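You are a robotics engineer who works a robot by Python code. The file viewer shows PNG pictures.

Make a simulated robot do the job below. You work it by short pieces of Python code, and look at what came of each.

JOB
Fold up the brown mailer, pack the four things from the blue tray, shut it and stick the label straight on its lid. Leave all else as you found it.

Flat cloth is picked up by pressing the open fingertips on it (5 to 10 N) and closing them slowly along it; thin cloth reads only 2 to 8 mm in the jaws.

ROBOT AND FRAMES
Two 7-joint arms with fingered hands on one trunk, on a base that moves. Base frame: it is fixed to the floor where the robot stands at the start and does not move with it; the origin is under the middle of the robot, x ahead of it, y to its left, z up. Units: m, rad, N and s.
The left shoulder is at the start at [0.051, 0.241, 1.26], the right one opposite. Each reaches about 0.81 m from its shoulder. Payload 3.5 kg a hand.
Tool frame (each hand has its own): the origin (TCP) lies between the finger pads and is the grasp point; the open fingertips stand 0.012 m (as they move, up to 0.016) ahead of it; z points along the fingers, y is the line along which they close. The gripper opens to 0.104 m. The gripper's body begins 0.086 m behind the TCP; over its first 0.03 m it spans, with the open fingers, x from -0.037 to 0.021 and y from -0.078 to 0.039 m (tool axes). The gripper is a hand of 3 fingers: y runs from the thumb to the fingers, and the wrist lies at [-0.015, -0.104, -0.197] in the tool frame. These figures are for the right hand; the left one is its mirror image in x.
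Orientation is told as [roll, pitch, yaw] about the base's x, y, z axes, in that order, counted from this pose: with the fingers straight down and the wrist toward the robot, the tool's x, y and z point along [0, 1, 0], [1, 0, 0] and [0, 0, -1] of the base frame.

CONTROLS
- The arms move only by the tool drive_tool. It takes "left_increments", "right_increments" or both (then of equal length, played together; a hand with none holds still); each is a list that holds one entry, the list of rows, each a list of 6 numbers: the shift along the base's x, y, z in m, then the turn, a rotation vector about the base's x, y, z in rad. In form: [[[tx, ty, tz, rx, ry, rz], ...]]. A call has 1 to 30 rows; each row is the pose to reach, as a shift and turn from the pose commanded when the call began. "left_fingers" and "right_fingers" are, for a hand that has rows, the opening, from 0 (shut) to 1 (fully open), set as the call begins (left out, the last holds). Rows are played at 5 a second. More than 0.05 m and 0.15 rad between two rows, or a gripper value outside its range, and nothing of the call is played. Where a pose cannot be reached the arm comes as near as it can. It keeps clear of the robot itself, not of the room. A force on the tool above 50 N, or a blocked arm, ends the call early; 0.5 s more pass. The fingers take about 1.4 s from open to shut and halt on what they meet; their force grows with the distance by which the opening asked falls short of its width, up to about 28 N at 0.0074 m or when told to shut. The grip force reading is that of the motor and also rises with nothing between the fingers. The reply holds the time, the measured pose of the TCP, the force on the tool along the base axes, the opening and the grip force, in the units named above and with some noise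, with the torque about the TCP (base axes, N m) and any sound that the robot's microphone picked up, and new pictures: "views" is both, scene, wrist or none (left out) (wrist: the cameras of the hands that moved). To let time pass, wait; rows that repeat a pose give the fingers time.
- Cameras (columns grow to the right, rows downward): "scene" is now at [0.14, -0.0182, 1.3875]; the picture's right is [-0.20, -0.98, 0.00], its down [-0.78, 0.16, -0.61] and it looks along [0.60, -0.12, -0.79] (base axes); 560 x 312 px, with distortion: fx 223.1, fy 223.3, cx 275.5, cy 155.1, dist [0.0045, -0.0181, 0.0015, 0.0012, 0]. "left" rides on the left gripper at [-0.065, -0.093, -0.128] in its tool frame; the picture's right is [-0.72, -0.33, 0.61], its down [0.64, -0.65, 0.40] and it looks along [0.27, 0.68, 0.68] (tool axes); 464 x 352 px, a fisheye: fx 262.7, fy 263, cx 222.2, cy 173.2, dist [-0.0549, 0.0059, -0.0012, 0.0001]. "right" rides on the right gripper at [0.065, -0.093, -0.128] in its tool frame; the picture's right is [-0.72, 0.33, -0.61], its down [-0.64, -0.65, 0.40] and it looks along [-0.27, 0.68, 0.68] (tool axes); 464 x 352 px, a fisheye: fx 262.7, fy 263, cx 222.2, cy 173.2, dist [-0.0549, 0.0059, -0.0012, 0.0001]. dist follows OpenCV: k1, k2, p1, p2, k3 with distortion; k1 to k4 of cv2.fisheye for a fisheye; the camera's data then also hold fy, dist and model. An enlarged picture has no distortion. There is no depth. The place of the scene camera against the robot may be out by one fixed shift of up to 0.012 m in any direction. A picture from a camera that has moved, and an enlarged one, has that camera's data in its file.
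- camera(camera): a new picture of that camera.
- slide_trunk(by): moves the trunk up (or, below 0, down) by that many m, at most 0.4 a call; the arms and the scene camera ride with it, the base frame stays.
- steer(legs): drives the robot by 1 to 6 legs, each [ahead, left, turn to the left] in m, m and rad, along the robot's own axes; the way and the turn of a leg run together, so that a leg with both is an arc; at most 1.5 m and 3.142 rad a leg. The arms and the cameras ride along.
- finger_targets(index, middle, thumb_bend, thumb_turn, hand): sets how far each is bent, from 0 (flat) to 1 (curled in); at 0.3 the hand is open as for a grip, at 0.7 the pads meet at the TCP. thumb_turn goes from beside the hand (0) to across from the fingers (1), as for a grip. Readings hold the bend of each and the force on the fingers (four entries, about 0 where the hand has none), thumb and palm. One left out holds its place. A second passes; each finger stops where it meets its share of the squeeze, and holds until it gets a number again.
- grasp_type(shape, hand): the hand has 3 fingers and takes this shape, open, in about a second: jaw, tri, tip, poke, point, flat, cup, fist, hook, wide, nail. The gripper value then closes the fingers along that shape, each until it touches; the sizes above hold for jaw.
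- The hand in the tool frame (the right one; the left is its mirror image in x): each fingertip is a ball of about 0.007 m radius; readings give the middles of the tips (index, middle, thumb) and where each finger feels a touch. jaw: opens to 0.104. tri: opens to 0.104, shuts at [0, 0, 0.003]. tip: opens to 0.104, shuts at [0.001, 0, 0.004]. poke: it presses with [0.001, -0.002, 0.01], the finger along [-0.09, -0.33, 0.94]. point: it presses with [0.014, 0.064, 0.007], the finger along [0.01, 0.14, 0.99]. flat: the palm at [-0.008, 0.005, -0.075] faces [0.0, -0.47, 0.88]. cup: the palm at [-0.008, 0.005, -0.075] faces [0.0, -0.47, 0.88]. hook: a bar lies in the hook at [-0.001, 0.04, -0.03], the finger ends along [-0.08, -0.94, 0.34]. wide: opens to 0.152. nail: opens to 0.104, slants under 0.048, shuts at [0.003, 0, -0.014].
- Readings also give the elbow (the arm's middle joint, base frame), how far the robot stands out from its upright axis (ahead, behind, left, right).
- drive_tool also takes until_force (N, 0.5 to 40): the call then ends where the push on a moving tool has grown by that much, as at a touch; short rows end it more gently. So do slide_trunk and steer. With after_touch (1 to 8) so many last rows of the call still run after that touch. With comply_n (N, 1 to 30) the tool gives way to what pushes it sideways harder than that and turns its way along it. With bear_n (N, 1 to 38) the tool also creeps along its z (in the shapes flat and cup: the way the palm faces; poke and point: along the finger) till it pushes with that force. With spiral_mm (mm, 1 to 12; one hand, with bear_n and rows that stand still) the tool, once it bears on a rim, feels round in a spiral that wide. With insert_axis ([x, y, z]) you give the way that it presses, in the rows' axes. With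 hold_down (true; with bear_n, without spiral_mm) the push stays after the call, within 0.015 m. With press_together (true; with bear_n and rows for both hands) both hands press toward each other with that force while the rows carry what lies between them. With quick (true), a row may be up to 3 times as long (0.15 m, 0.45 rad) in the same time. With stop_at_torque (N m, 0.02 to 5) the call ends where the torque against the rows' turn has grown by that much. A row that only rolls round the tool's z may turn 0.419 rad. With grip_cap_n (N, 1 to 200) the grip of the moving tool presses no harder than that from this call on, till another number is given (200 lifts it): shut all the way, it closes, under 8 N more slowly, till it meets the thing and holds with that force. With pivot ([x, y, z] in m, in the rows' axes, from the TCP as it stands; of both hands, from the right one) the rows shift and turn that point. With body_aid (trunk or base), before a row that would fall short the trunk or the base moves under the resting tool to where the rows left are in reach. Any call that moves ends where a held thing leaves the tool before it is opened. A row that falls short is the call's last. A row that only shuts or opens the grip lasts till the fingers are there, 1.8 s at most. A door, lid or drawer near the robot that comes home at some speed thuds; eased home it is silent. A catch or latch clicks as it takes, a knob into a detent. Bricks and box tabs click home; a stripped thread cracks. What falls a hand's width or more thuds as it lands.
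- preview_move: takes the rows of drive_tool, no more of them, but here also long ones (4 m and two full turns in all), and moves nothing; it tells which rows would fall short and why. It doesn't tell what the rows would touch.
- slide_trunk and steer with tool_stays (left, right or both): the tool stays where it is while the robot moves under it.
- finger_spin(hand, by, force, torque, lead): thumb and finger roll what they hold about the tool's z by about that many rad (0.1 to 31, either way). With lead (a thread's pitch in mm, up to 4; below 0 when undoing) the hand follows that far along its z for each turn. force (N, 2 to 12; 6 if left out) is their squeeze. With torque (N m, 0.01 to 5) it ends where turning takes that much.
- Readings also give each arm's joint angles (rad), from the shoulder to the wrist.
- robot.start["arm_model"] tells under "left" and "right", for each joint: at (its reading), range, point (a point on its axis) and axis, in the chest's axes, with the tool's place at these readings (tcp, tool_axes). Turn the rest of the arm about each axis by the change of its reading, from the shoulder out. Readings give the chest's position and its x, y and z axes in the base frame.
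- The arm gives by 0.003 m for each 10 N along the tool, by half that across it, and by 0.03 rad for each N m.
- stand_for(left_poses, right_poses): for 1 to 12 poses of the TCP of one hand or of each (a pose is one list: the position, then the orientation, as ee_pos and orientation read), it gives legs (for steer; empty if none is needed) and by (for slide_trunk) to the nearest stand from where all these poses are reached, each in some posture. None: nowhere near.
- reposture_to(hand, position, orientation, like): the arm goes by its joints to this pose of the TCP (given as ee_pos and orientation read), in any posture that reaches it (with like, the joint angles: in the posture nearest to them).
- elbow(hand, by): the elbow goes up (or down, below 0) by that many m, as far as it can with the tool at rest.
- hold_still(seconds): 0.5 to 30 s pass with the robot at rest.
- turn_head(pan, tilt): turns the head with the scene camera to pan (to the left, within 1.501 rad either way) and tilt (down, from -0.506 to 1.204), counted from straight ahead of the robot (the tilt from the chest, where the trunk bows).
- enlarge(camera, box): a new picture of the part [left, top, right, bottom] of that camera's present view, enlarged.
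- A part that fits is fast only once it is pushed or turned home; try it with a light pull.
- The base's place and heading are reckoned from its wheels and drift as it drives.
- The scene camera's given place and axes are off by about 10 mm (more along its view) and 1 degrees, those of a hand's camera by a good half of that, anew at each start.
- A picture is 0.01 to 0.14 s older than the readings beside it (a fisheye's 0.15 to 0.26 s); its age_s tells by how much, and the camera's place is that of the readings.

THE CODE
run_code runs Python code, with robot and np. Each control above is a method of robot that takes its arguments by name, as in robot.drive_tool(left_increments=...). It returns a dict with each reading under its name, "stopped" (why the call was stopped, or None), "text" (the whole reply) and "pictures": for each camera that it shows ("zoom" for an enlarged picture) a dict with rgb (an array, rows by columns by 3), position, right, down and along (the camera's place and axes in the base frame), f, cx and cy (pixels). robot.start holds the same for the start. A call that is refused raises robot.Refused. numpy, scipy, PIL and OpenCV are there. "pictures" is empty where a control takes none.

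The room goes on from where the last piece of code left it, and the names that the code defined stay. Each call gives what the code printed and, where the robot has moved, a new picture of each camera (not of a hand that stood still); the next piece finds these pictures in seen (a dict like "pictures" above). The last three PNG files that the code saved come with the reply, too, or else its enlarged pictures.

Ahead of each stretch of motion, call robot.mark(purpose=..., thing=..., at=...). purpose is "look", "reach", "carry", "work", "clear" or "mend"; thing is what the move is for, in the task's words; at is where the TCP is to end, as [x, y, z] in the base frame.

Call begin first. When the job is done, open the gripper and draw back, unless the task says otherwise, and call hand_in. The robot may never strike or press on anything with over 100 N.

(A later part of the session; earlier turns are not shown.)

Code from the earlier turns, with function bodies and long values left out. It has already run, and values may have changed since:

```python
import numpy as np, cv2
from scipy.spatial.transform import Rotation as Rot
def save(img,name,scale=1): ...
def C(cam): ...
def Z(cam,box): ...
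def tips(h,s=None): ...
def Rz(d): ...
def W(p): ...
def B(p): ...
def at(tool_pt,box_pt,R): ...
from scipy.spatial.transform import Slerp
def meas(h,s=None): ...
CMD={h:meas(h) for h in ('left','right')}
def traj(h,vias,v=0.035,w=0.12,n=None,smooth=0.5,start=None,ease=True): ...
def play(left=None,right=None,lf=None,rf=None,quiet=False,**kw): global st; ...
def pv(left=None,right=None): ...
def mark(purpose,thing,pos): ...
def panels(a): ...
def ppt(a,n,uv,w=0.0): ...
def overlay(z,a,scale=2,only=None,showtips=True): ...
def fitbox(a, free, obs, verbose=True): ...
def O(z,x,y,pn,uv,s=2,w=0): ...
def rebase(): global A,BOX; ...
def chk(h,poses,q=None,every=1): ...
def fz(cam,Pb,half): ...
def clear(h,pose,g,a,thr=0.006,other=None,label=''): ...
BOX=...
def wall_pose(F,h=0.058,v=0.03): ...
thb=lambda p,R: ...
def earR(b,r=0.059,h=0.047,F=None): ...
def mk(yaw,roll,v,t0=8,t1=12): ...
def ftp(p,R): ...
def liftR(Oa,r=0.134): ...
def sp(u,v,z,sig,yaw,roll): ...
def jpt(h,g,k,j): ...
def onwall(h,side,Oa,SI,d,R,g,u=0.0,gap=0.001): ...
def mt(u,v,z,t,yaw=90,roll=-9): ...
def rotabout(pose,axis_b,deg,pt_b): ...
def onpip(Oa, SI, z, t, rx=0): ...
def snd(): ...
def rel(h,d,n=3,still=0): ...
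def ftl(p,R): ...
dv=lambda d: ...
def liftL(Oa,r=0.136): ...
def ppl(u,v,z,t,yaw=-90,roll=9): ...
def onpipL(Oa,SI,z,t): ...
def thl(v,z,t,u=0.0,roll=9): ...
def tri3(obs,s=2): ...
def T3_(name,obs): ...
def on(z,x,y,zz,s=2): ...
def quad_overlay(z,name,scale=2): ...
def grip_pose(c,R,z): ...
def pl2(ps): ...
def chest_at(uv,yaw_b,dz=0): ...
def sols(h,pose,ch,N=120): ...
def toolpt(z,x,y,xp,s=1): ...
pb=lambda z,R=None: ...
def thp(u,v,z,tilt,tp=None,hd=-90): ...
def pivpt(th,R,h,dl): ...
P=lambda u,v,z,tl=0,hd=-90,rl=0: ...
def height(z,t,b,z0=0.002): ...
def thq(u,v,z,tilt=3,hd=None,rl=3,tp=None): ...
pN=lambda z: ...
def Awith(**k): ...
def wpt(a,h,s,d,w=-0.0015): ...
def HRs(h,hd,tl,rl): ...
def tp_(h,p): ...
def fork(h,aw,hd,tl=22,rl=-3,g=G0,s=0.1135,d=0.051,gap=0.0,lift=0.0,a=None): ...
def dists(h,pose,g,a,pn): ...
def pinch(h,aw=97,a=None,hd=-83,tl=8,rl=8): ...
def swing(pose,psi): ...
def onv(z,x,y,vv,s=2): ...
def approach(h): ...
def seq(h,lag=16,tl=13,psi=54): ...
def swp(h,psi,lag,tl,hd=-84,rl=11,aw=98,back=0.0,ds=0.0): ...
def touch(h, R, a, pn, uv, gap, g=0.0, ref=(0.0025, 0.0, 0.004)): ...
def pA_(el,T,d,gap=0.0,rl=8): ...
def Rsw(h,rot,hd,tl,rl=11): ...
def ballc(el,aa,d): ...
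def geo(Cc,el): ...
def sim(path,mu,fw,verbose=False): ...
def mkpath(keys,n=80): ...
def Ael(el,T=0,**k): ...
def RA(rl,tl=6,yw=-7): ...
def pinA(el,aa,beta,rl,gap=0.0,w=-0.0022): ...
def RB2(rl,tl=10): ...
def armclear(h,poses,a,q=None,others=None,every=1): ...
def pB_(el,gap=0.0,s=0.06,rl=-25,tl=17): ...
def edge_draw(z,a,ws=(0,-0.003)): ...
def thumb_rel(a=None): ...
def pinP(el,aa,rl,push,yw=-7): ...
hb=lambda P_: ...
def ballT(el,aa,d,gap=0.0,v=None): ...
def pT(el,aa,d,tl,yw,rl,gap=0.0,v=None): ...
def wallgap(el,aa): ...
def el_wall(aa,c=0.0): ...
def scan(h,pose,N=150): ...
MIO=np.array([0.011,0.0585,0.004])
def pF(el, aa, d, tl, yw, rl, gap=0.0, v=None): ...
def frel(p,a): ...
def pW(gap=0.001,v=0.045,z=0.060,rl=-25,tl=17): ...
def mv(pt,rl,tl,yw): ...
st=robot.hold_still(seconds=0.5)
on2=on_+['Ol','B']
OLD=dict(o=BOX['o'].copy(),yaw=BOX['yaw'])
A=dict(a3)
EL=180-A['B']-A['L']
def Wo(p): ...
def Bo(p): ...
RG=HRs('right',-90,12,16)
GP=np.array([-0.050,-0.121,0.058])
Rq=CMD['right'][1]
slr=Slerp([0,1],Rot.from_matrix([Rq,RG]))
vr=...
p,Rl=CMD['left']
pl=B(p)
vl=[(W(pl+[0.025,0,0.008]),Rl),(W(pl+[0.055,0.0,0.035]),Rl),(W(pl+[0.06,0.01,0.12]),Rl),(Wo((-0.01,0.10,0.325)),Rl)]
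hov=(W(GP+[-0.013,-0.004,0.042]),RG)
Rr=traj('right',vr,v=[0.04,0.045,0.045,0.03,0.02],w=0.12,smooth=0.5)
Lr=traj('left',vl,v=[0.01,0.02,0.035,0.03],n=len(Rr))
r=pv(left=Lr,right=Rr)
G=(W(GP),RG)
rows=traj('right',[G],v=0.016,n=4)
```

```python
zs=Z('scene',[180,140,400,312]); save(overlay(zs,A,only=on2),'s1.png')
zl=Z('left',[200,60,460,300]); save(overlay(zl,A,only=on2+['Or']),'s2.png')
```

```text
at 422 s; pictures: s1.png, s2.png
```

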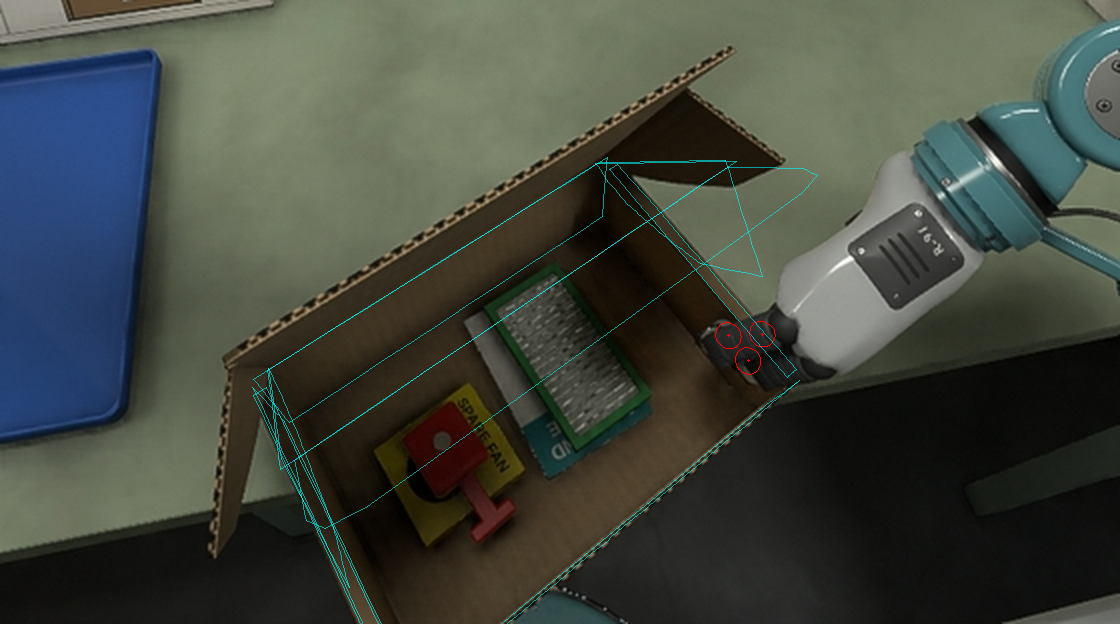

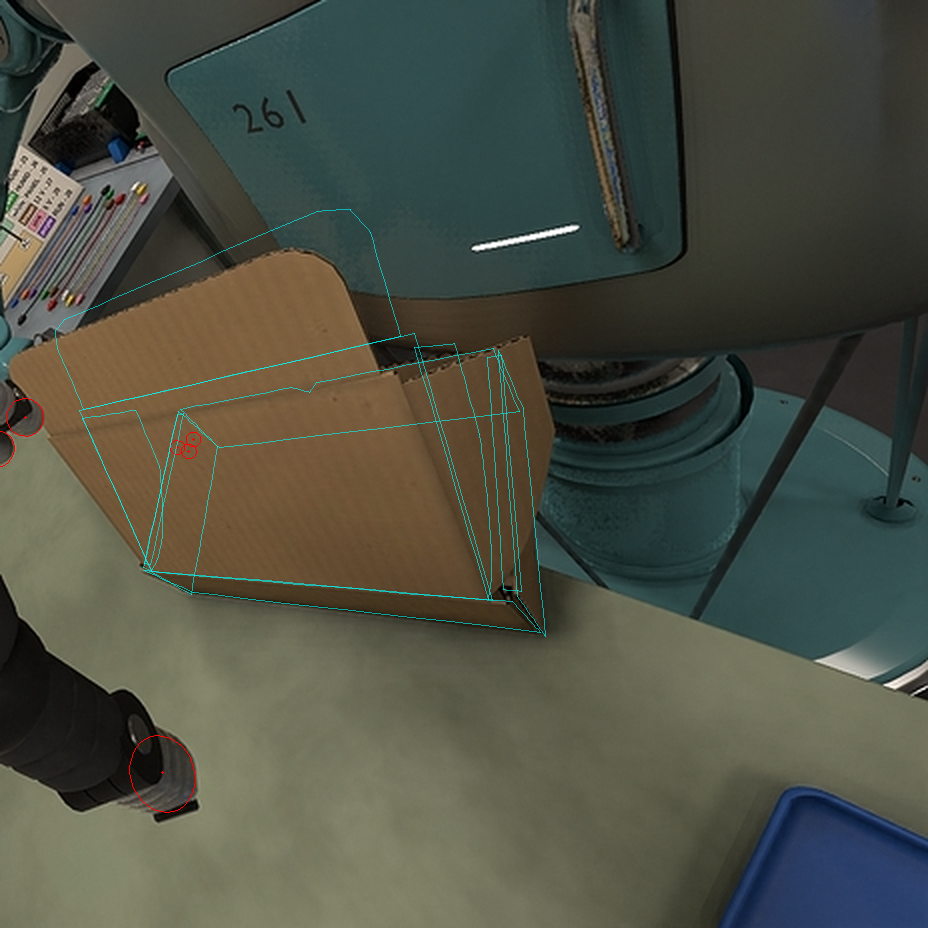

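```python
w_=-0.0015
obs=[O(zs,782,161,'Wr',(0.2788,-0.178),w=w_),O(zs,688,90,'Wr',(0.302,-0.1125),w=w_),O(zs,214,556,'Wl',(0.2788,0.178),w=w_),O(zs,728,186,'Wr',(0.2217,-0.178)),
O(zl,396,373,'L',(0.3085,0.1125),w=-0.003),O(zl,528,337,'Wl',(0.2788,0.178),w=-0.003),O(zl,554,432,'Wl',(0.2217,0.178),w=-0.003),O(zl,48,436,'L',(0.3085,-0.1125),w=-0.003)]
A=fitbox(Awith(L=18,Wl=55,Wr=55),['L','Wl','Wr'],obs); EL=180-A['B']-A['L']; print('el',EL)
G0=CMD['right']; c0=BOX['o'].copy(); c1=Wo((0.0,-0.005,0)); dy=OLD['yaw']-BOX['yaw']
ts=np.array([0.04,0.12,0.22,0.33,0.44,0.55,0.66,0.77,0.88,0.96,1.0])
Rr=[]
for t in ts:
    Rt=Rz(dy*t); Rr.append((c0+(c1-c0)*t+Rt@(G0[0]-c0),Rt@G0[1]))
keep=dict(BOX); BOX=dict(o=c1,yaw=OLD['yaw'])
Rl=RA(-2,12,-25); tipT=ppt(A,'T',(0.378,0.04),-0.005); hovL=(at(MIO,tipT+[-0.006,0,0.034],Rl),Rl)
Lr=traj('left',[hovL],n=len(Rr))
for i in (0,5,10): clear('left',Lr[i],1.0,A,0.03,label=f'L{i}')
print([B(p).round(3).tolist() for p,R in Rr[::5]])
r=pv(left=Lr,right=Rr)
if 'every row' in r['text']:
    mark('mend','brown mailer',Rr[-1][0])
    play(left=Lr,right=Rr); snd()
    zs=Z('scene',[170,80,370,260]); save(overlay(zs,A,only=on2),'s1.png')
    zr=C('right'); save(overlay(zr,A,only=on2+['Or']),'s2.png')
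    zl=C('left'); save(overlay(zl,A,only=on2+['Or']),'s3.png')
else: BOX=keep
```

```text
{'L': 23.6176, 'Wl': 57.6952, 'Wr': 56.8299} res mm [2.2 1.1 2.1 3.7 2.2 0.8 1.  3.5]
el 70.571
L0 {}
L5 {}
L10 {'m_tip|T': 28}
[[-0.123, -0.142, 0.058], [-0.086, -0.133, 0.058], [-0.051, -0.121, 0.058]]
PREVIEW 11 rows: every row is in reach
left fingertips at the last pose, as now bent (base frame): [[0.618, 0.161, 1.123], [0.635, 0.158, 1.121], [0.642, 0.274, 1.098]]
right fingertips at the last pose, as now bent (base frame): [[0.618, -0.003, 0.857], [0.631, 0.001, 0.861], [0.628, -0.02, 0.855]]
t 426.8 stopped: None
  left tcpB [0.0205 0.096  0.3101] err [-0.0004 -0.0013 -0.0008] 0.008 F [0.8 0.2 0.3] w 0.0978 g 0.0 ff [0.0, 0.0, 0.0, 0.0, 0.0, 0.0]
     tipsB [[-0.0095, 0.0458, 0.3209], [0.0061, 0.0387, 0.319], [0.0444, 0.1482, 0.2958]]
  right tcpB [-0.0514 -0.1207  0.058 ] err [-0.0001  0.0006  0.0003] 0.003 F [-0.5  0.2  0.4] w 0.0051 g 16.1 ff [9.6, 6.2, 0.0, 0.0, 15.4, 0.0]
     tipsB [[-0.0557, -0.1147, 0.0555], [-0.0407, -0.1104, 0.0592], [-0.0488, -0.1318, 0.054]]
   | right_touch: [[0.0035, 0.0016, 0.0035], [-0.0114, 0.005, 0.004], [-0.0001, -0.008, 0.0035]]
   | left joints allow a turn about the tool's z of: [5.411, -0.698]
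   | right joints allow a turn about the tool's z of: [1.396, -4.014]
SOUND: []
at 428 s; pictures: scene, right, left, s1.png, s2.png, s3.png
```

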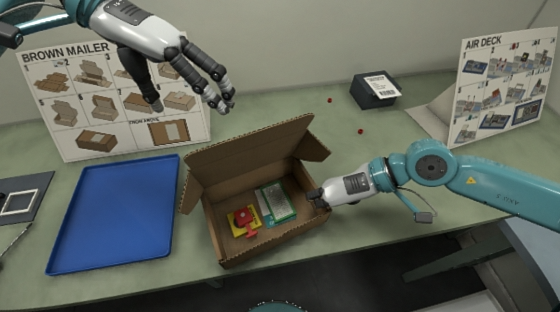

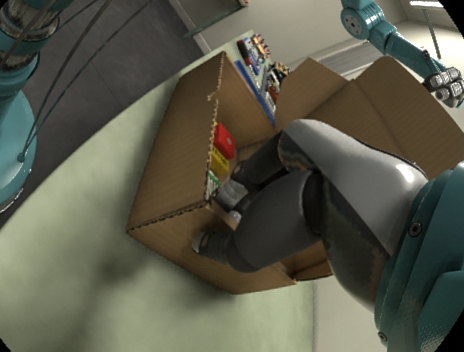

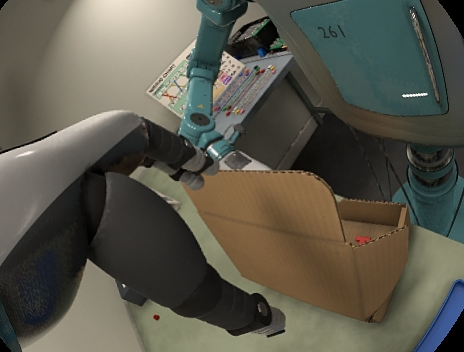

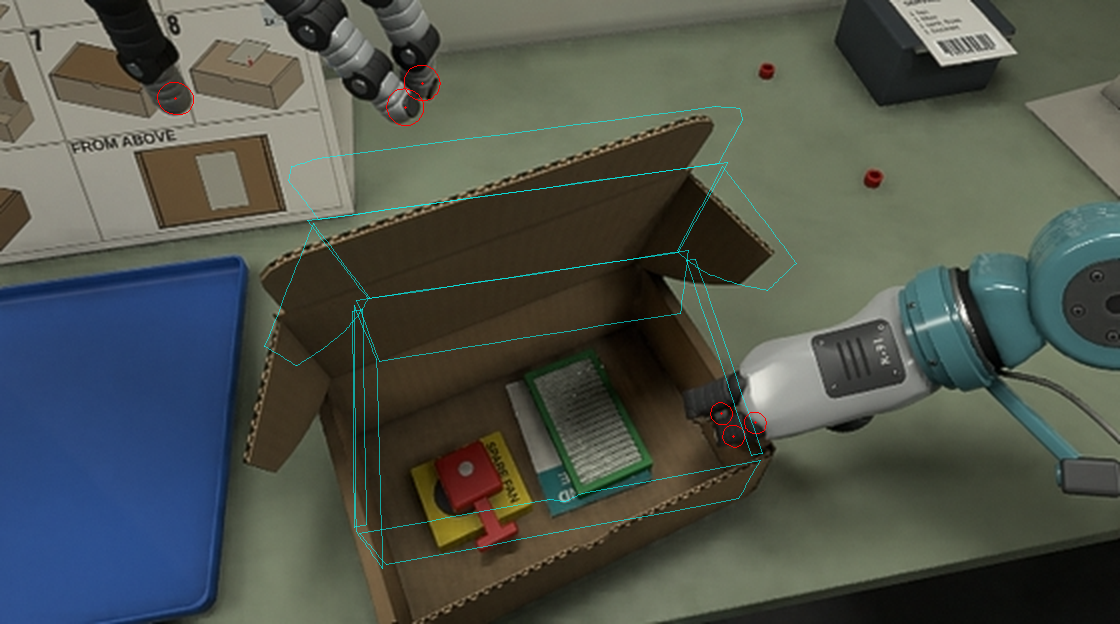

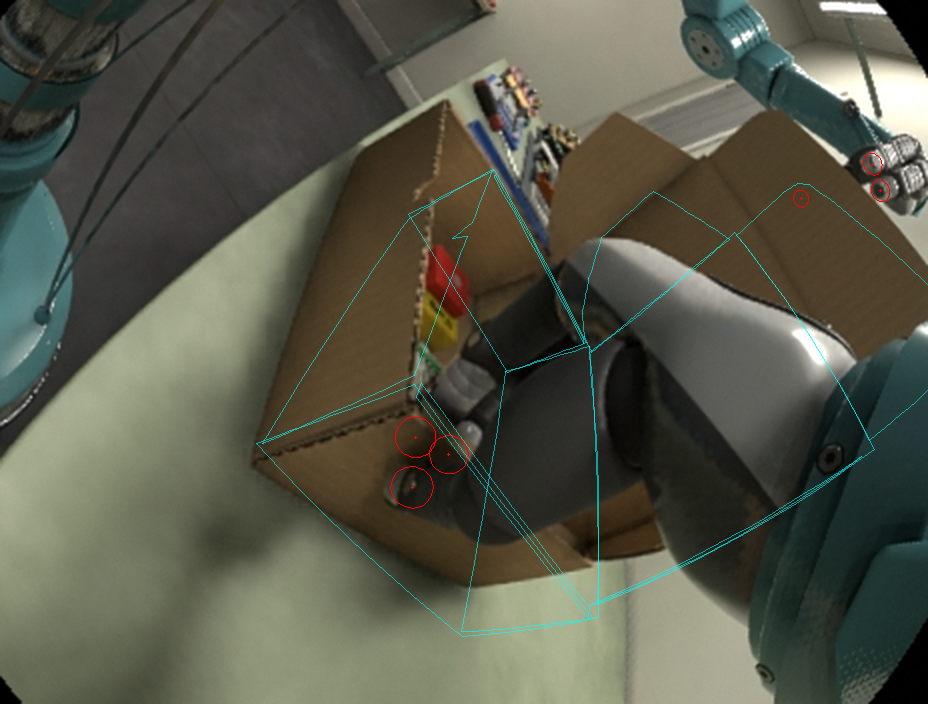

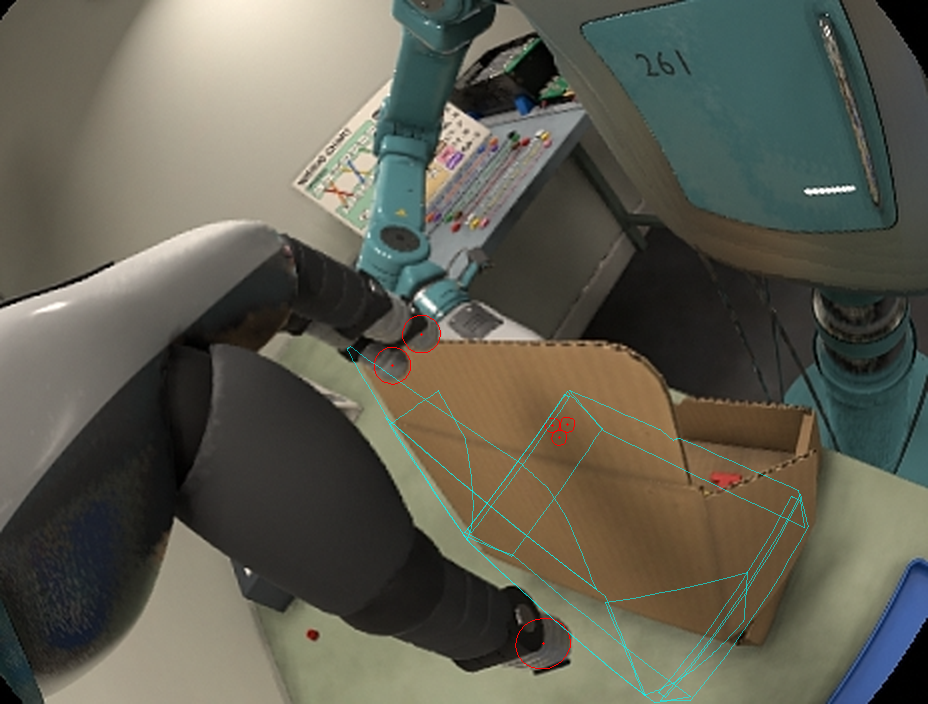

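```python
w_=-0.0015
obs=[O(zs,772,253,'Wr',(0.2788,-0.178),w=w_),O(zs,690,174,'Wr',(0.302,-0.1125),w=w_),O(zs,247,461,'Wl',(0.2788,0.178),w=w_),O(zs,738,288,'Wr',(0.2217,-0.178)),O(zs,277,471,'Wl',(0.2217,0.178)),
O(zs,764,455,'F',(-0.154,-0.1205)),
O(zl,703,490,'L',(0.3085,0.1125),w=-0.003),O(zl,819,451,'Wl',(0.2788,0.178),w=-0.003),O(zl,738,640,'L',(0.155,0.1125),w=-0.003),O(zl,808,410,'F',(-0.154,0.1205)),
O(zr,616,113,'Wl',(0.2788,0.178)),O(zr,446,101,'F',(-0.154,0.1205)),O(zr,252,463,'F',(-0.079,-0.1245),w=-0.003)]
a5=fitbox(Awith(du=-0.03,rz=13),['du','dv','rz','L','Wl','Wr'],obs); print('el',180-a5['B']-a5['L'])
save(overlay(zs,a5,only=on2),'s1.png')
for hd in (-125,-135,-145):
    for (el,aa,rl,tl) in ((70.6,0,-5,15),(70.6,50,5,12),(70.6,100,15,10)):
        R=RA(rl,tl,hd+90); c=ppt(Ael(el,aa),'T',(0.378,-0.07),-0.002)+0.007*np.array([-0.3,0,0.95])
        pose=(at(MIO,c,R),R); print(hd,aa,end=' '); chk('left',[pose]); clear('left',pose,1.0,Ael(el,aa),0.012,other=('right',CMD['right'],0.05),label='       ')
```

```text
{'du': -0.0305, 'dv': 0.0081, 'rz': 14.8675, 'L': 23.0559, 'Wl': 56.6027, 'Wr': 58.8975} res mm [0.9 1.5 1.6 0.6 2.1 5.1 2.7 1.8 3.8 5.  1.7 0.9 2.1]
el 71.1327
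-125 0 0 0.0001 [ 1.53  0.11 -1.15  1.13 -0.99  1.53  2.04] elb [-0.04  0.3   0.36] wr [0.145 0.099 0.433] cam [0.058 0.121 0.376]
        {'m_tip|T': 0, 'm_dist|T': 4, 'i_tip|T': 9, 'i_dist|T': 10}
-125 50 0 0.0000 [ 1.48  0.23 -1.21  1.55 -1.18  1.33  2.18] elb [-0.05  0.34  0.35] wr [0.071 0.093 0.424] cam [-0.004  0.117  0.352]
        {'m_tip|T': -1, 't_tip|T': 1, 'm_dist|T': 4, 't_dist|T': 5, 't_tip|L': 9, 'i_tip|T': 9, 'i_dist|T': 10}
-125 100 0 0.0000 [ 1.43  0.27 -1.3   1.69 -1.41  1.21  2.18] elb [-0.05  0.35  0.33] wr [0.038 0.088 0.386] cam [-0.021  0.115  0.302]
        {'t_mid|T': -8, 't_dist|T': -6, 'm_tip|T': -1, 't_mid|L': 1, 't_dist|L': 1, 'm_dist|T': 3, 't_tip|L': 4, 'i_tip|T': 8, 'i_dist|T': 9}
-135 0 0 0.0001 [ 1.58 -0.05 -1.16  0.82 -0.96  1.73  1.8 ] elb [-0.04  0.25  0.38] wr [0.173 0.075 0.43 ] cam [0.09  0.111 0.373]
        {'m_tip|T': 0, 'm_dist|T': 4, 'i_tip|T': 7, 'i_dist|T': 8}
-135 50 0 0.0000 [ 1.51  0.12 -1.21  1.35 -1.12  1.49  1.97] elb [-0.04  0.3   0.36] wr [0.097 0.069 0.426] cam [0.028 0.108 0.354]
        {'m_tip|T': -1, 'm_dist|T': 4, 'i_dist|T': 8, 't_tip|T': 8, 'i_tip|T': 8, 't_tip|L': 9}
-135 100 0 0.0000 [ 1.46  0.17 -1.29  1.52 -1.33  1.35  1.98] elb [-0.04  0.32  0.34] wr [0.063 0.065 0.393] cam [0.009 0.105 0.31 ]
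        {'t_mid|L': -7, 't_dist|L': -6, 't_tip|L': -5, 't_mid|T': -5, 'm_tip|T': -1, 't_dist|T': -1, 'm_dist|T': 3, 'i_tip|T': 6, 'i_dist|T': 7}
-145 0 0 0.0032 [ 1.71 -0.36 -1.19  0.16 -1.    2.01  1.4 ] elb [-0.06  0.17  0.41] wr [0.192 0.049 0.429] cam [0.121 0.096 0.371]
        {'m_tip|T': 0, 'm_dist|T': 4, 'i_tip|T': 6, 'i_dist|T': 7}
-145 50 0 0.0002 [ 1.54 -0.   -1.22  1.13 -1.09  1.65  1.78] elb [-0.04  0.27  0.37] wr [0.119 0.042 0.428] cam [0.058 0.093 0.357]
        {'m_tip|T': -1, 'm_dist|T': 4, 'i_tip|T': 6, 'i_dist|T': 7}
-145 100 0 0.0001 [ 1.49  0.06 -1.29  1.34 -1.28  1.5   1.79] elb [-0.04  0.28  0.35] wr [0.083 0.039 0.399] cam [0.038 0.091 0.318]
        {'m_tip|T': -1, 'm_dist|T': 3, 'i_tip|T': 4, 'i_dist|T': 6, 't_mid|L': 7, 't_dist|L': 8, 't_tip|L': 9, 't_mid|T': 9, 't_dist|T': 11}
at 428 s; pictures: s1.png
```

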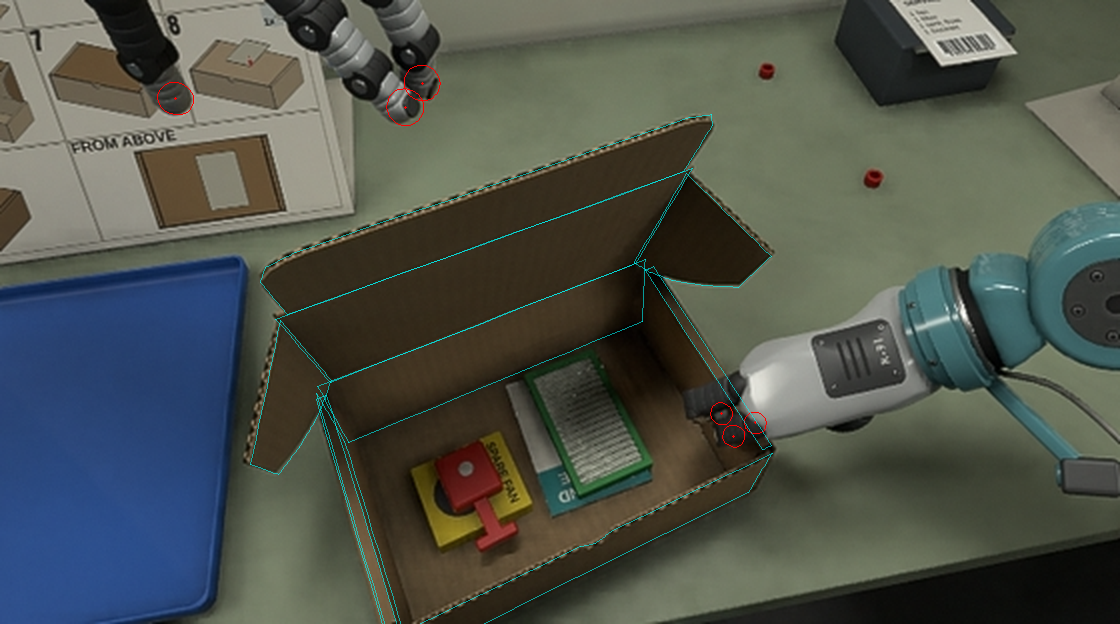

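```python
A=a5; rebase(); EL=180-A['B']-A['L']
MIO=np.array(st['left_fingertips'][1]); IXO=np.array(st['left_fingertips'][0])
def pM(el,aa,bias,rl,tl,hd,gap=0.0,v=-0.065,off=(0,0)):
    # middle finger's ball at the flap's outer tip corner; bias (deg) from the face normal toward the tip, <0: rolled onto the face
    r=0.0067; b=np.radians(bias); ax,nw=(r*np.sin(b),r*np.cos(b)) if b>0 else (r*b,r)
    R=RA(rl,tl,hd+90); return (at(MIO,ppt(Ael(el,aa),'T',(0.378+ax+gap+off[0],v),-0.003-nw-off[1]),R),R)
KP=[(0,68,-4,15),(6,63,-3,15),(14,57,-1,14),(26,47,1,14),(42,34,4,13),(60,20,8,12),(80,4,12,11),(102,-14,16,10)]
for aa,b,rl,tl in KP:
    p=pM(EL,aa,b,rl,tl,-147); clear('left',p,1.0,Ael(EL,aa),0.012,other=('right',CMD['right'],0.05),label=f'a {aa}')
chk('left',[pM(EL,*k,-147) for k in KP],every=2)
hv=pM(EL,*KP[0],-147,gap=0.009); hv2=pM(EL,*KP[0],-147,gap=0.026)
Lr=traj('left',[hv2,hv],v=[0.03,0.012],smooth=0.4)
for p in Lr: clear('left',p,1.0,A,0.015)
r=pv(left=Lr)
if 'every row' in r['text']:
    mark('reach','tuck flap of the mailer lid',hv[0]); play(left=Lr)
    z1=fz('left',ppt(A,'T',(0.378,-0.065)),45); save(edge_draw(z1,A),'s1.png')
    z2=fz('scene',ppt(A,'T',(0.378,-0.065)),30); save(edge_draw(z2,A),'s2.png')
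```

```text
a 0 {'m_tip|T': 0, 'i_tip|T': 4, 'm_dist|T': 4, 'i_dist|T': 6}
a 6 {'m_tip|T': 0, 'i_tip|T': 4, 'm_dist|T': 4, 'i_dist|T': 6}
a 14 {'m_tip|T': 0, 'i_tip|T': 4, 'm_dist|T': 4, 'i_dist|T': 6}
a 26 {'m_tip|T': 0, 'm_dist|T': 4, 'i_tip|T': 5, 'i_dist|T': 6}
a 42 {'m_tip|T': 0, 'm_dist|T': 4, 'i_tip|T': 5, 'i_dist|T': 6}
a 60 {'m_tip|T': 0, 'm_dist|T': 4, 'i_tip|T': 5, 'i_dist|T': 6}
a 80 {'m_tip|T': 0, 'm_dist|T': 4, 'i_tip|T': 5, 'i_dist|T': 6, 't_dist|L': 11, 't_tip|L': 11}
a 102 {'m_tip|T': 0, 'm_dist|T': 4, 'i_tip|T': 5, 'i_dist|T': 7, 't_mid|L': 10, 't_dist|L': 11, 't_mid|T': 12}
0 0.0001 [ 1.53  0.1  -1.14  1.08 -0.96  1.63  1.91] elb [0.07 0.28 0.37] wr [0.203 0.046 0.432] cam [0.13  0.097 0.373]
2 0.0000 [ 1.53  0.13 -1.16  1.23 -1.01  1.57  1.97] elb [0.07 0.29 0.36] wr [0.177 0.044 0.439] cam [0.109 0.096 0.376]
4 0.0000 [ 1.51  0.18 -1.2   1.43 -1.1   1.46  2.05] elb [0.07 0.3  0.36] wr [0.136 0.043 0.433] cam [0.075 0.095 0.364]
6 0.0000 [ 1.51  0.21 -1.29  1.59 -1.26  1.36  2.12] elb [0.07 0.31 0.35] wr [0.095 0.04  0.415] cam [0.046 0.094 0.338]
7 0.0000 [ 1.5   0.21 -1.34  1.62 -1.35  1.32  2.12] elb [0.07 0.31 0.35] wr [0.085 0.038 0.402] cam [0.043 0.093 0.32 ]
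 {}
 {}
 {}
 {}
 {'m_tip|T': 15}
 {'m_tip|T': 9, 'i_tip|T': 13, 'm_dist|T': 13, 'i_dist|T': 15}
PREVIEW 6 rows: every row is in reach
left fingertips at the last pose, as now bent (base frame): [[0.635, 0.076, 1.105], [0.65, 0.068, 1.104], [0.69, 0.175, 1.07]]
t 431.4 stopped: None
  left tcpB [ 0.0515 -0.0231  0.2863] err [-0.0015  0.0013 -0.001 ] 0.006 F [ 0.4  0.6 -0.1] w 0.0978 g 0.0 ff [0.0, 0.1, 0.0, 0.0, 0.0, 0.0]
     tipsB [[0.0006, -0.0495, 0.3019], [0.01, -0.0638, 0.2999], [0.0981, 0.0082, 0.2673]]
  right tcpB [-0.0534 -0.1193  0.0579] err [-0.0001  0.0001  0.0001] 0.004 F [-0.3 -0.1  1.2] w 0.006 g 15.8 ff [10.7, 6.0, 0.1, 0.0, 16.4, 0.0]
     tipsB [[-0.0561, -0.1125, 0.0554], [-0.0404, -0.1122, 0.0591], [-0.0547, -0.131, 0.052]]
   | right_touch: [[0.0042, 0.0021, 0.0035], [-0.0124, 0.0052, 0.0025], [0.0009, -0.0082, 0.0023]]
   | left joints allow a turn about the tool's z of: [0.524, -0.873]
at 432 s; pictures: scene, left, s1.png, s2.png
```

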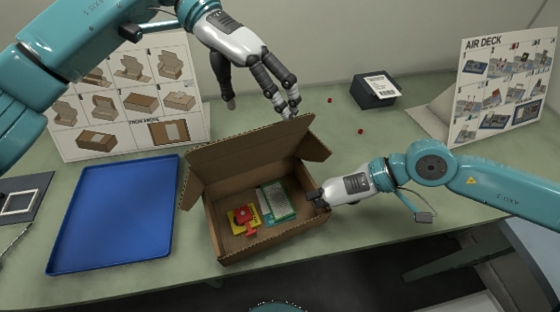

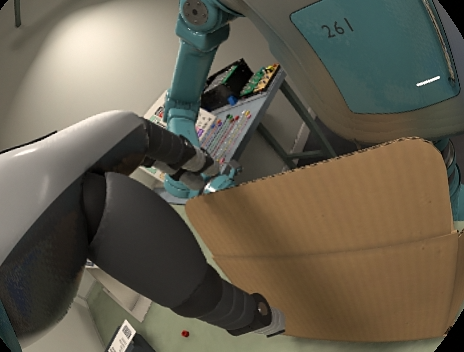

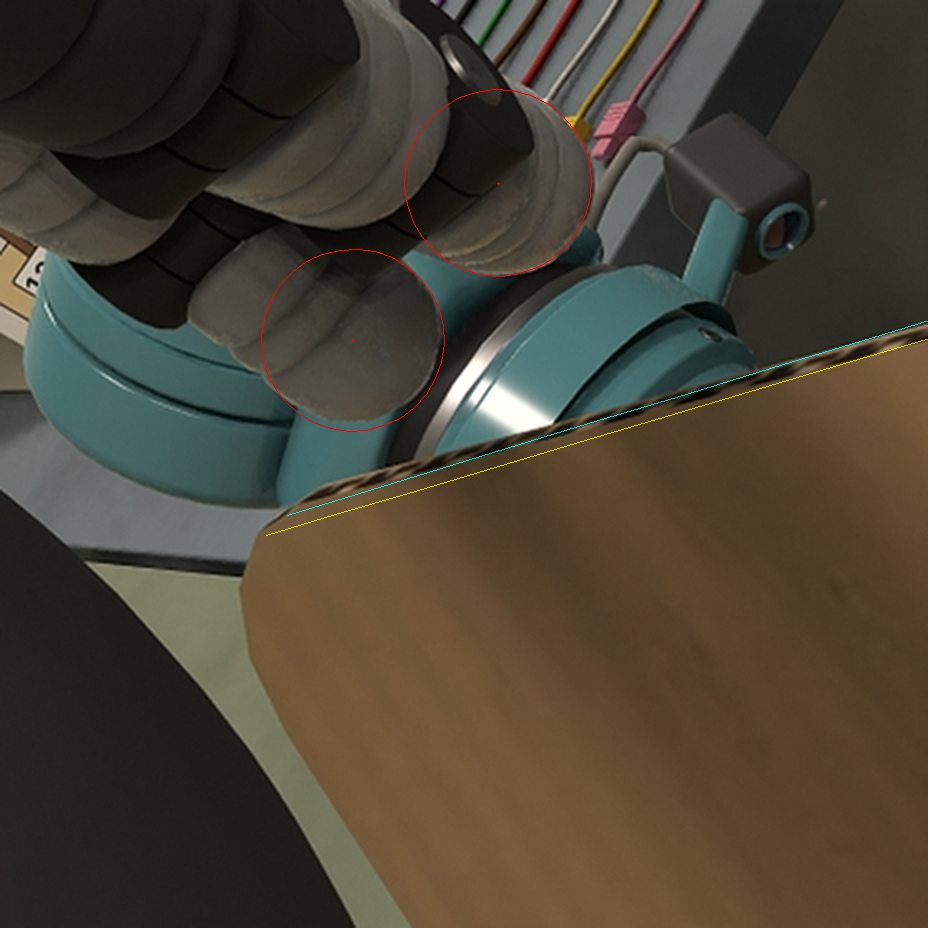

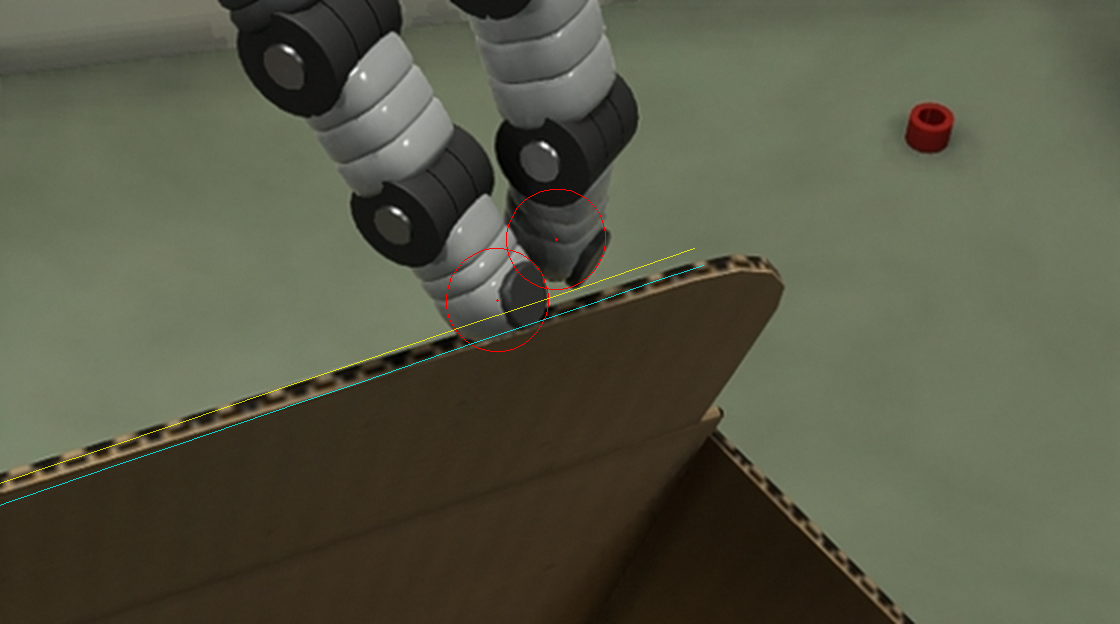

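```python
OFF=(0.0014,-0.0011)
rows=[pM(EL,*KP[0],-147,gap=g,off=OFF) for g in (0.004,0.001,-0.0005,-0.002,-0.003,-0.004)]
mark('work','tuck flap of the mailer lid',rows[2][0])
play(left=rows,until_force=3.0)
def mrel(a):
    T=panels(a)['T'][0]; return (((B(tips('left'))[1]-T[:3,3])@T[:3,:3])-[0.378,0,-0.003]).round(4)
T=panels(A)['T'][0]
print('meas',mrel(A),'cmd',(((B(CMD['left'][0]+CMD['left'][1]@MIO)-T[:3,3])@T[:3,:3])-[0.378,0,-0.003]).round(4), st['left_fingertips'])
z1=fz('left',ppt(A,'T',(0.378,-0.065)),45); save(edge_draw(z1,A),'s1.png')
z2=fz('scene',ppt(A,'T',(0.378,-0.065)),30); save(edge_draw(z2,A),'s2.png')
```

```text
t 433.5 stopped: None
  left tcpB [ 0.0561 -0.0237  0.277 ] err [0.0004 0.0006 0.001 ] 0.006 F [ 0.  -0.4  1. ] w 0.0978 g 0.0 ff [0.0, 1.0, 0.0, 0.0, 0.1, 0.1]
     tipsB [[0.0052, -0.0501, 0.2926], [0.0131, -0.0652, 0.2917], [0.1027, 0.0075, 0.258]]
  right tcpB [-0.0534 -0.1193  0.058 ] err [-0.0001  0.0001  0.0002] 0.004 F [ 0.5  0.3 -0.3] w 0.006 g 15.7 ff [10.5, 5.9, 0.0, 0.0, 16.4, 0.0]
     tipsB [[-0.0561, -0.1125, 0.0555], [-0.0404, -0.1122, 0.0592], [-0.0547, -0.131, 0.0521]]
   | left_touch: [-, [0.0129, 0.0632, 0.0121], -]
   | right_touch: [[0.0043, 0.0025, 0.003], [-0.0127, 0.0048, 0.0028], [0.0015, -0.0084, 0.0035]]
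   | left joints allow a turn about the tool's z of: [0.524, -0.873]
meas [ 0.0055 -0.0652 -0.0022] cmd [ 0.0037 -0.0648 -0.0029] [[-0.0062, 0.0591, 0.003], [0.0108, 0.0605, 0.0038], [-0.0001, -0.0592, 0.0008]]
at 434 s; pictures: scene, left, s1.png, s2.png
```

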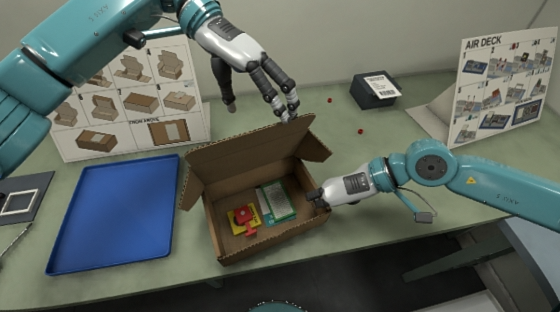

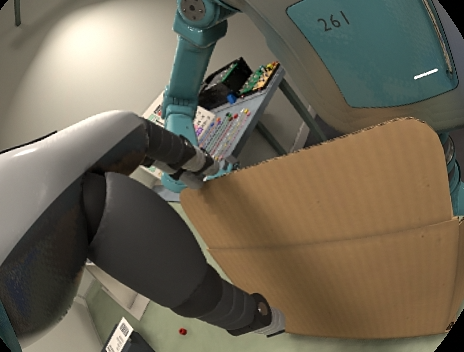

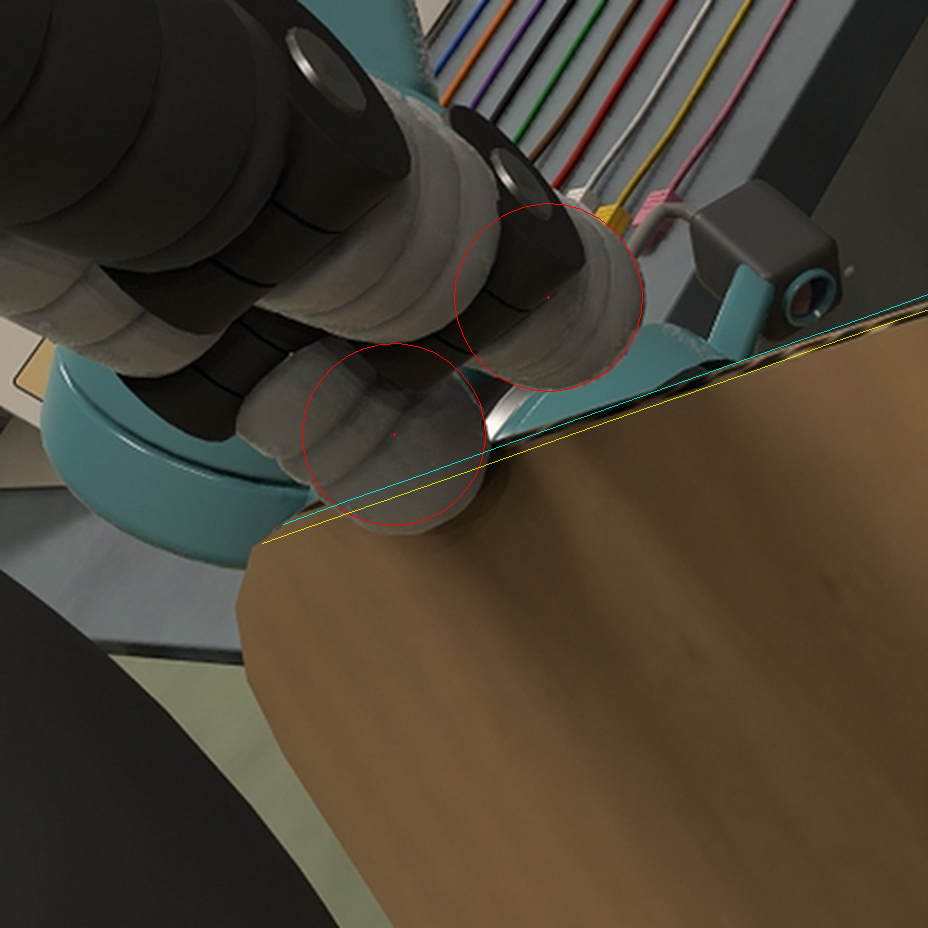

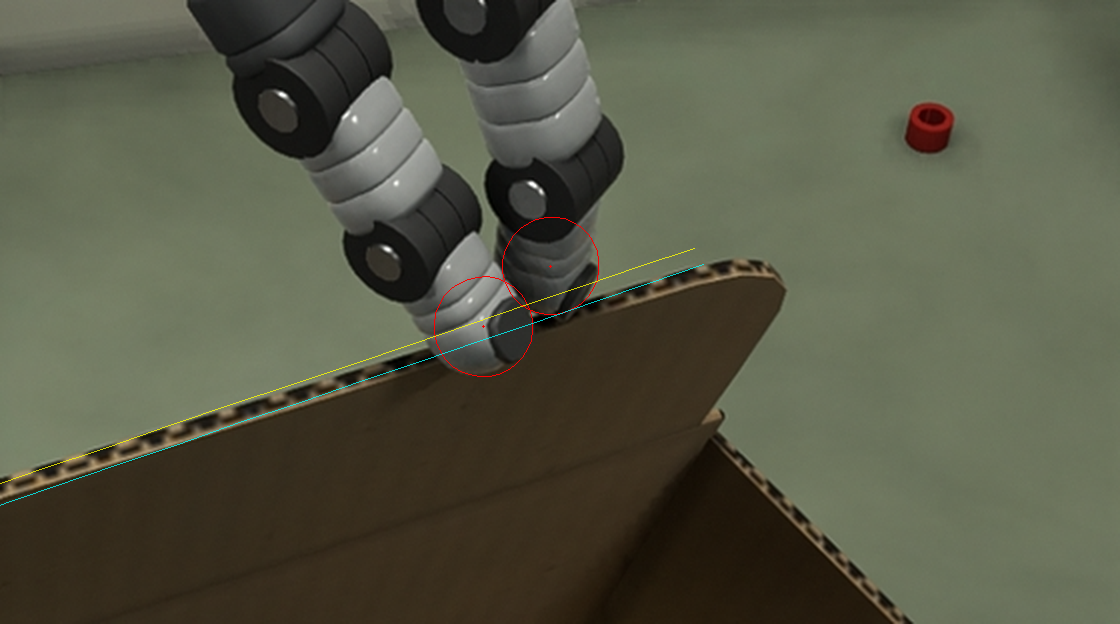

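```python
p,R=CMD['left']; e=np.radians(EL); er=dv((-np.cos(e),0,np.sin(e))); en=dv((np.sin(e),0,np.cos(e)))
rows=[(p-er*d+en*0.15*d,R) for d in (0.0015,0.003,0.004)]
play(left=rows)
print('meas',mrel(A),st['left_fingertips'],st['left_bend'])
z1=fz('left',ppt(A,'T',(0.378,-0.065)),45); save(edge_draw(z1,A),'s1.png')
z2=fz('scene',ppt(A,'T',(0.378,-0.065)),30); save(edge_draw(z2,A),'s2.png')
zs=Z('scene',[170,80,370,280]); save(overlay(zs,A,only=on2),'s3.png')
```

```text
t 437.1 stopped: None
  left tcpB [ 0.058  -0.0247  0.2755] err [ 0.0002 -0.0006  0.0027] 0.006 F [-0.8  0.7  2.4] w 0.0978 g 0.1 ff [0.0, 3.0, 0.1, 0.1, 0.0, 0.1]
     tipsB [[0.0071, -0.0508, 0.2916], [0.0149, -0.0671, 0.2909], [0.1045, 0.0063, 0.256]]
  right tcpB [-0.0534 -0.1192  0.058 ] err [-0.0001  0.0002  0.0002] 0.004 F [-0.6 -0.6  0.4] w 0.006 g 15.9 ff [10.5, 5.7, 0.0, 0.1, 16.4, 0.0]
     tipsB [[-0.056, -0.1124, 0.0555], [-0.0404, -0.1121, 0.0592], [-0.0547, -0.1309, 0.0521]]
   | left_touch: [-, [0.0079, 0.064, 0.0112], -]
   | right_touch: [[0.0042, 0.002, 0.0029], [-0.0121, 0.0052, 0.0021], [0.0005, -0.008, 0.003]]
   | left joints allow a turn about the tool's z of: [0.524, -0.873]
meas [ 0.0042 -0.0671 -0.0036] [[-0.0062, 0.0591, 0.003], [0.0117, 0.0612, 0.0038], [-0.0001, -0.0592, 0.0008]] [0.3, 0.29, 0.35, 0.97]
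at 438 s; pictures: scene, s1.png, s2.png, s3.png
```

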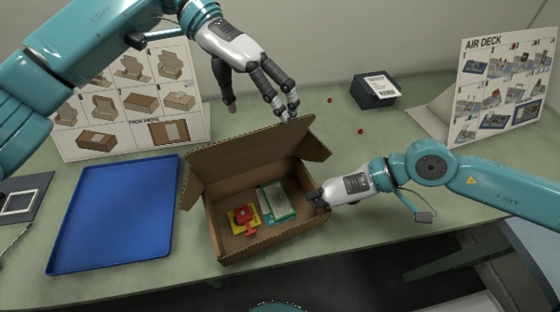

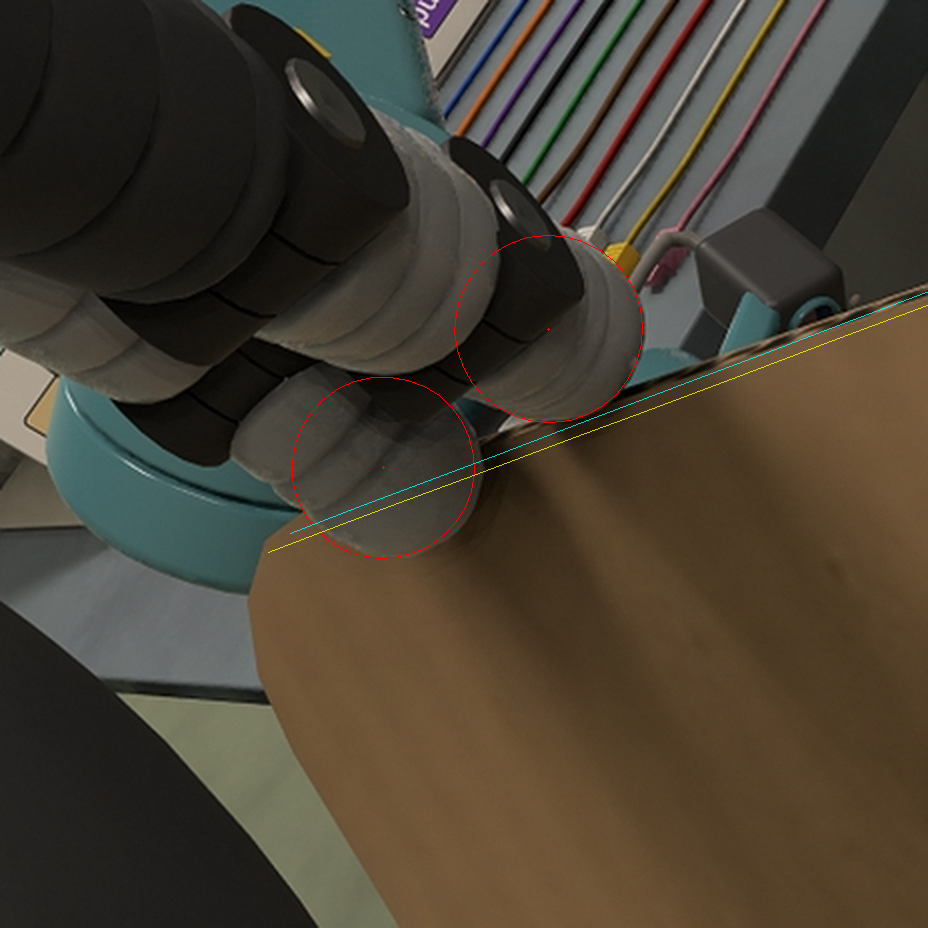

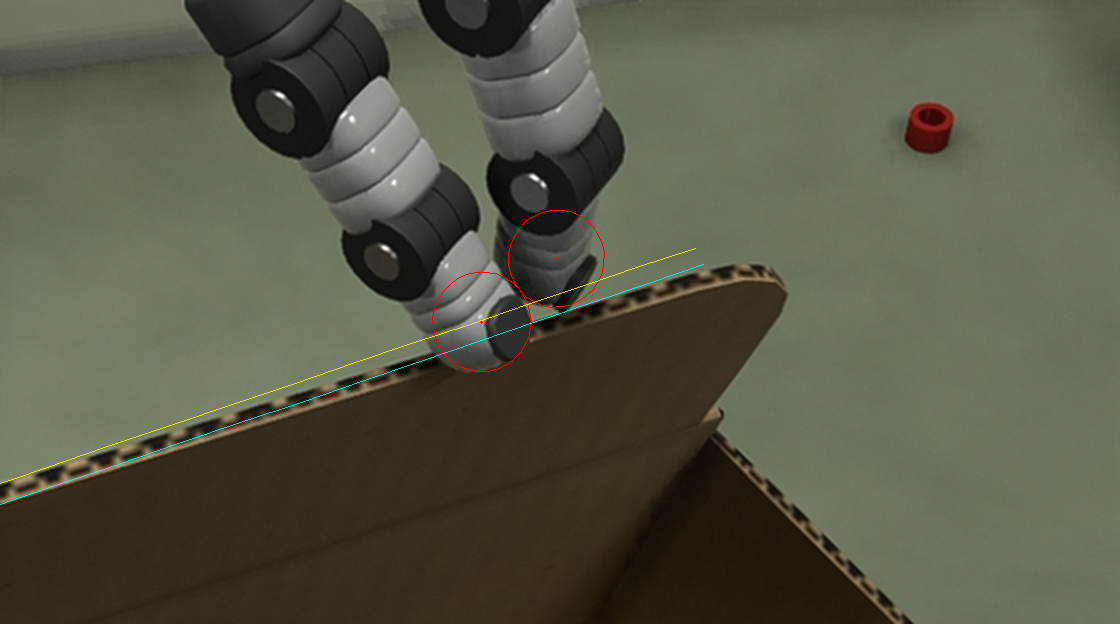

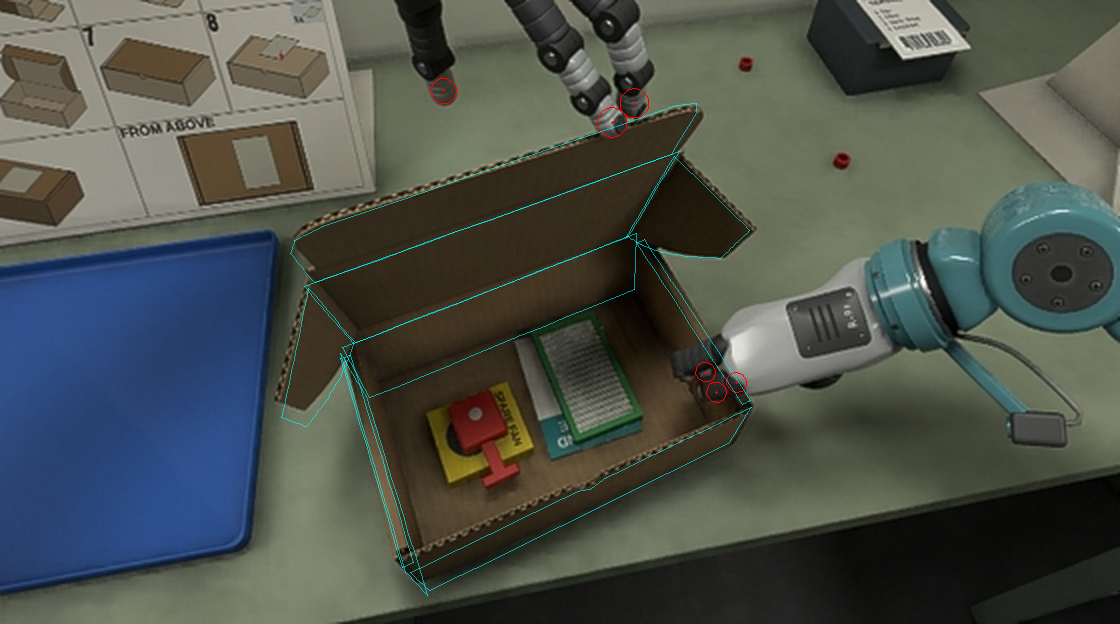

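```python
P0=CMD['left']; pin0=np.array([0.0105,-0.065,0.2852]); cr0=np.array([0.035,-0.065,0.2193])
pm,Rm=meas('left'); pre=P0[0]-pm; pinT=Rm.T@(W(pin0)-pm)
def foldpose(da,dl=0.0,k=0.22):
    ax=dv((0,-1,0)); Rd=Rot.from_rotvec(ax*np.radians(da)).as_matrix()
    pin=W(cr0)+Rd@(W(pin0)-W(cr0)); h0=W((0.0846,-0.065,0.074))
    pin=h0+Rot.from_rotvec(ax*np.radians(dl)).as_matrix()@(pin-h0)
    R=Rot.from_rotvec(ax*np.radians(k*da)).as_matrix()@P0[1]
    return (pin-R@pinT+Rot.from_rotvec(ax*np.radians(0.3*da)).as_matrix()@pre,R)
print([B(foldpose(a)[0]+foldpose(a)[1]@pinT).round(3).tolist() for a in (0,12,45,100)])
rows=[foldpose(a) for a in (3,8,14,21,29,37,43)]
mark('work','tuck flap of the mailer lid',foldpose(100)[0])
play(left=rows); snd()
a=Ael(EL,45)
zs=Z('scene',[170,80,370,280]); save(overlay(zs,a,only=on2),'s1.png')
zl=C('left'); save(overlay(zl,a,only=on2),'s2.png')
```

```text
[[0.01, -0.064, 0.283], [-0.003, -0.064, 0.276], [-0.029, -0.064, 0.246], [-0.024, -0.064, 0.181]]
t 440.2 stopped: None
  left tcpB [ 0.0206 -0.0252  0.2498] err [-0.0002 -0.0013  0.0031] 0.018 F [-2.   0.8  5.9] w 0.0978 g 0.0 ff [0.0, 5.8, 0.1, 0.0, 0.0, 0.0]
     tipsB [[-0.0323, -0.0513, 0.258], [-0.0241, -0.0657, 0.2579], [0.0696, 0.0056, 0.2375]]
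  right tcpB [-0.0535 -0.1192  0.0579] err [-0.0002  0.0002  0.0001] 0.004 F [ 1.6  0.1 -0.3] w 0.006 g 16.2 ff [10.3, 5.7, 0.0, 0.1, 16.5, 0.1]
     tipsB [[-0.0561, -0.1123, 0.0554], [-0.0404, -0.1121, 0.0591], [-0.0548, -0.1308, 0.052]]
   | left_touch: [-, [0.0069, 0.063, 0.0118], -]
   | right_touch: [[0.0043, 0.0018, 0.0023], [-0.0116, 0.0051, 0.0029], [0.0008, -0.0069, 0.0032]]
   | left joints allow a turn about the tool's z of: [5.236, -0.698]
SOUND: []
at 441 s; pictures: scene, left, s1.png, s2.png
```

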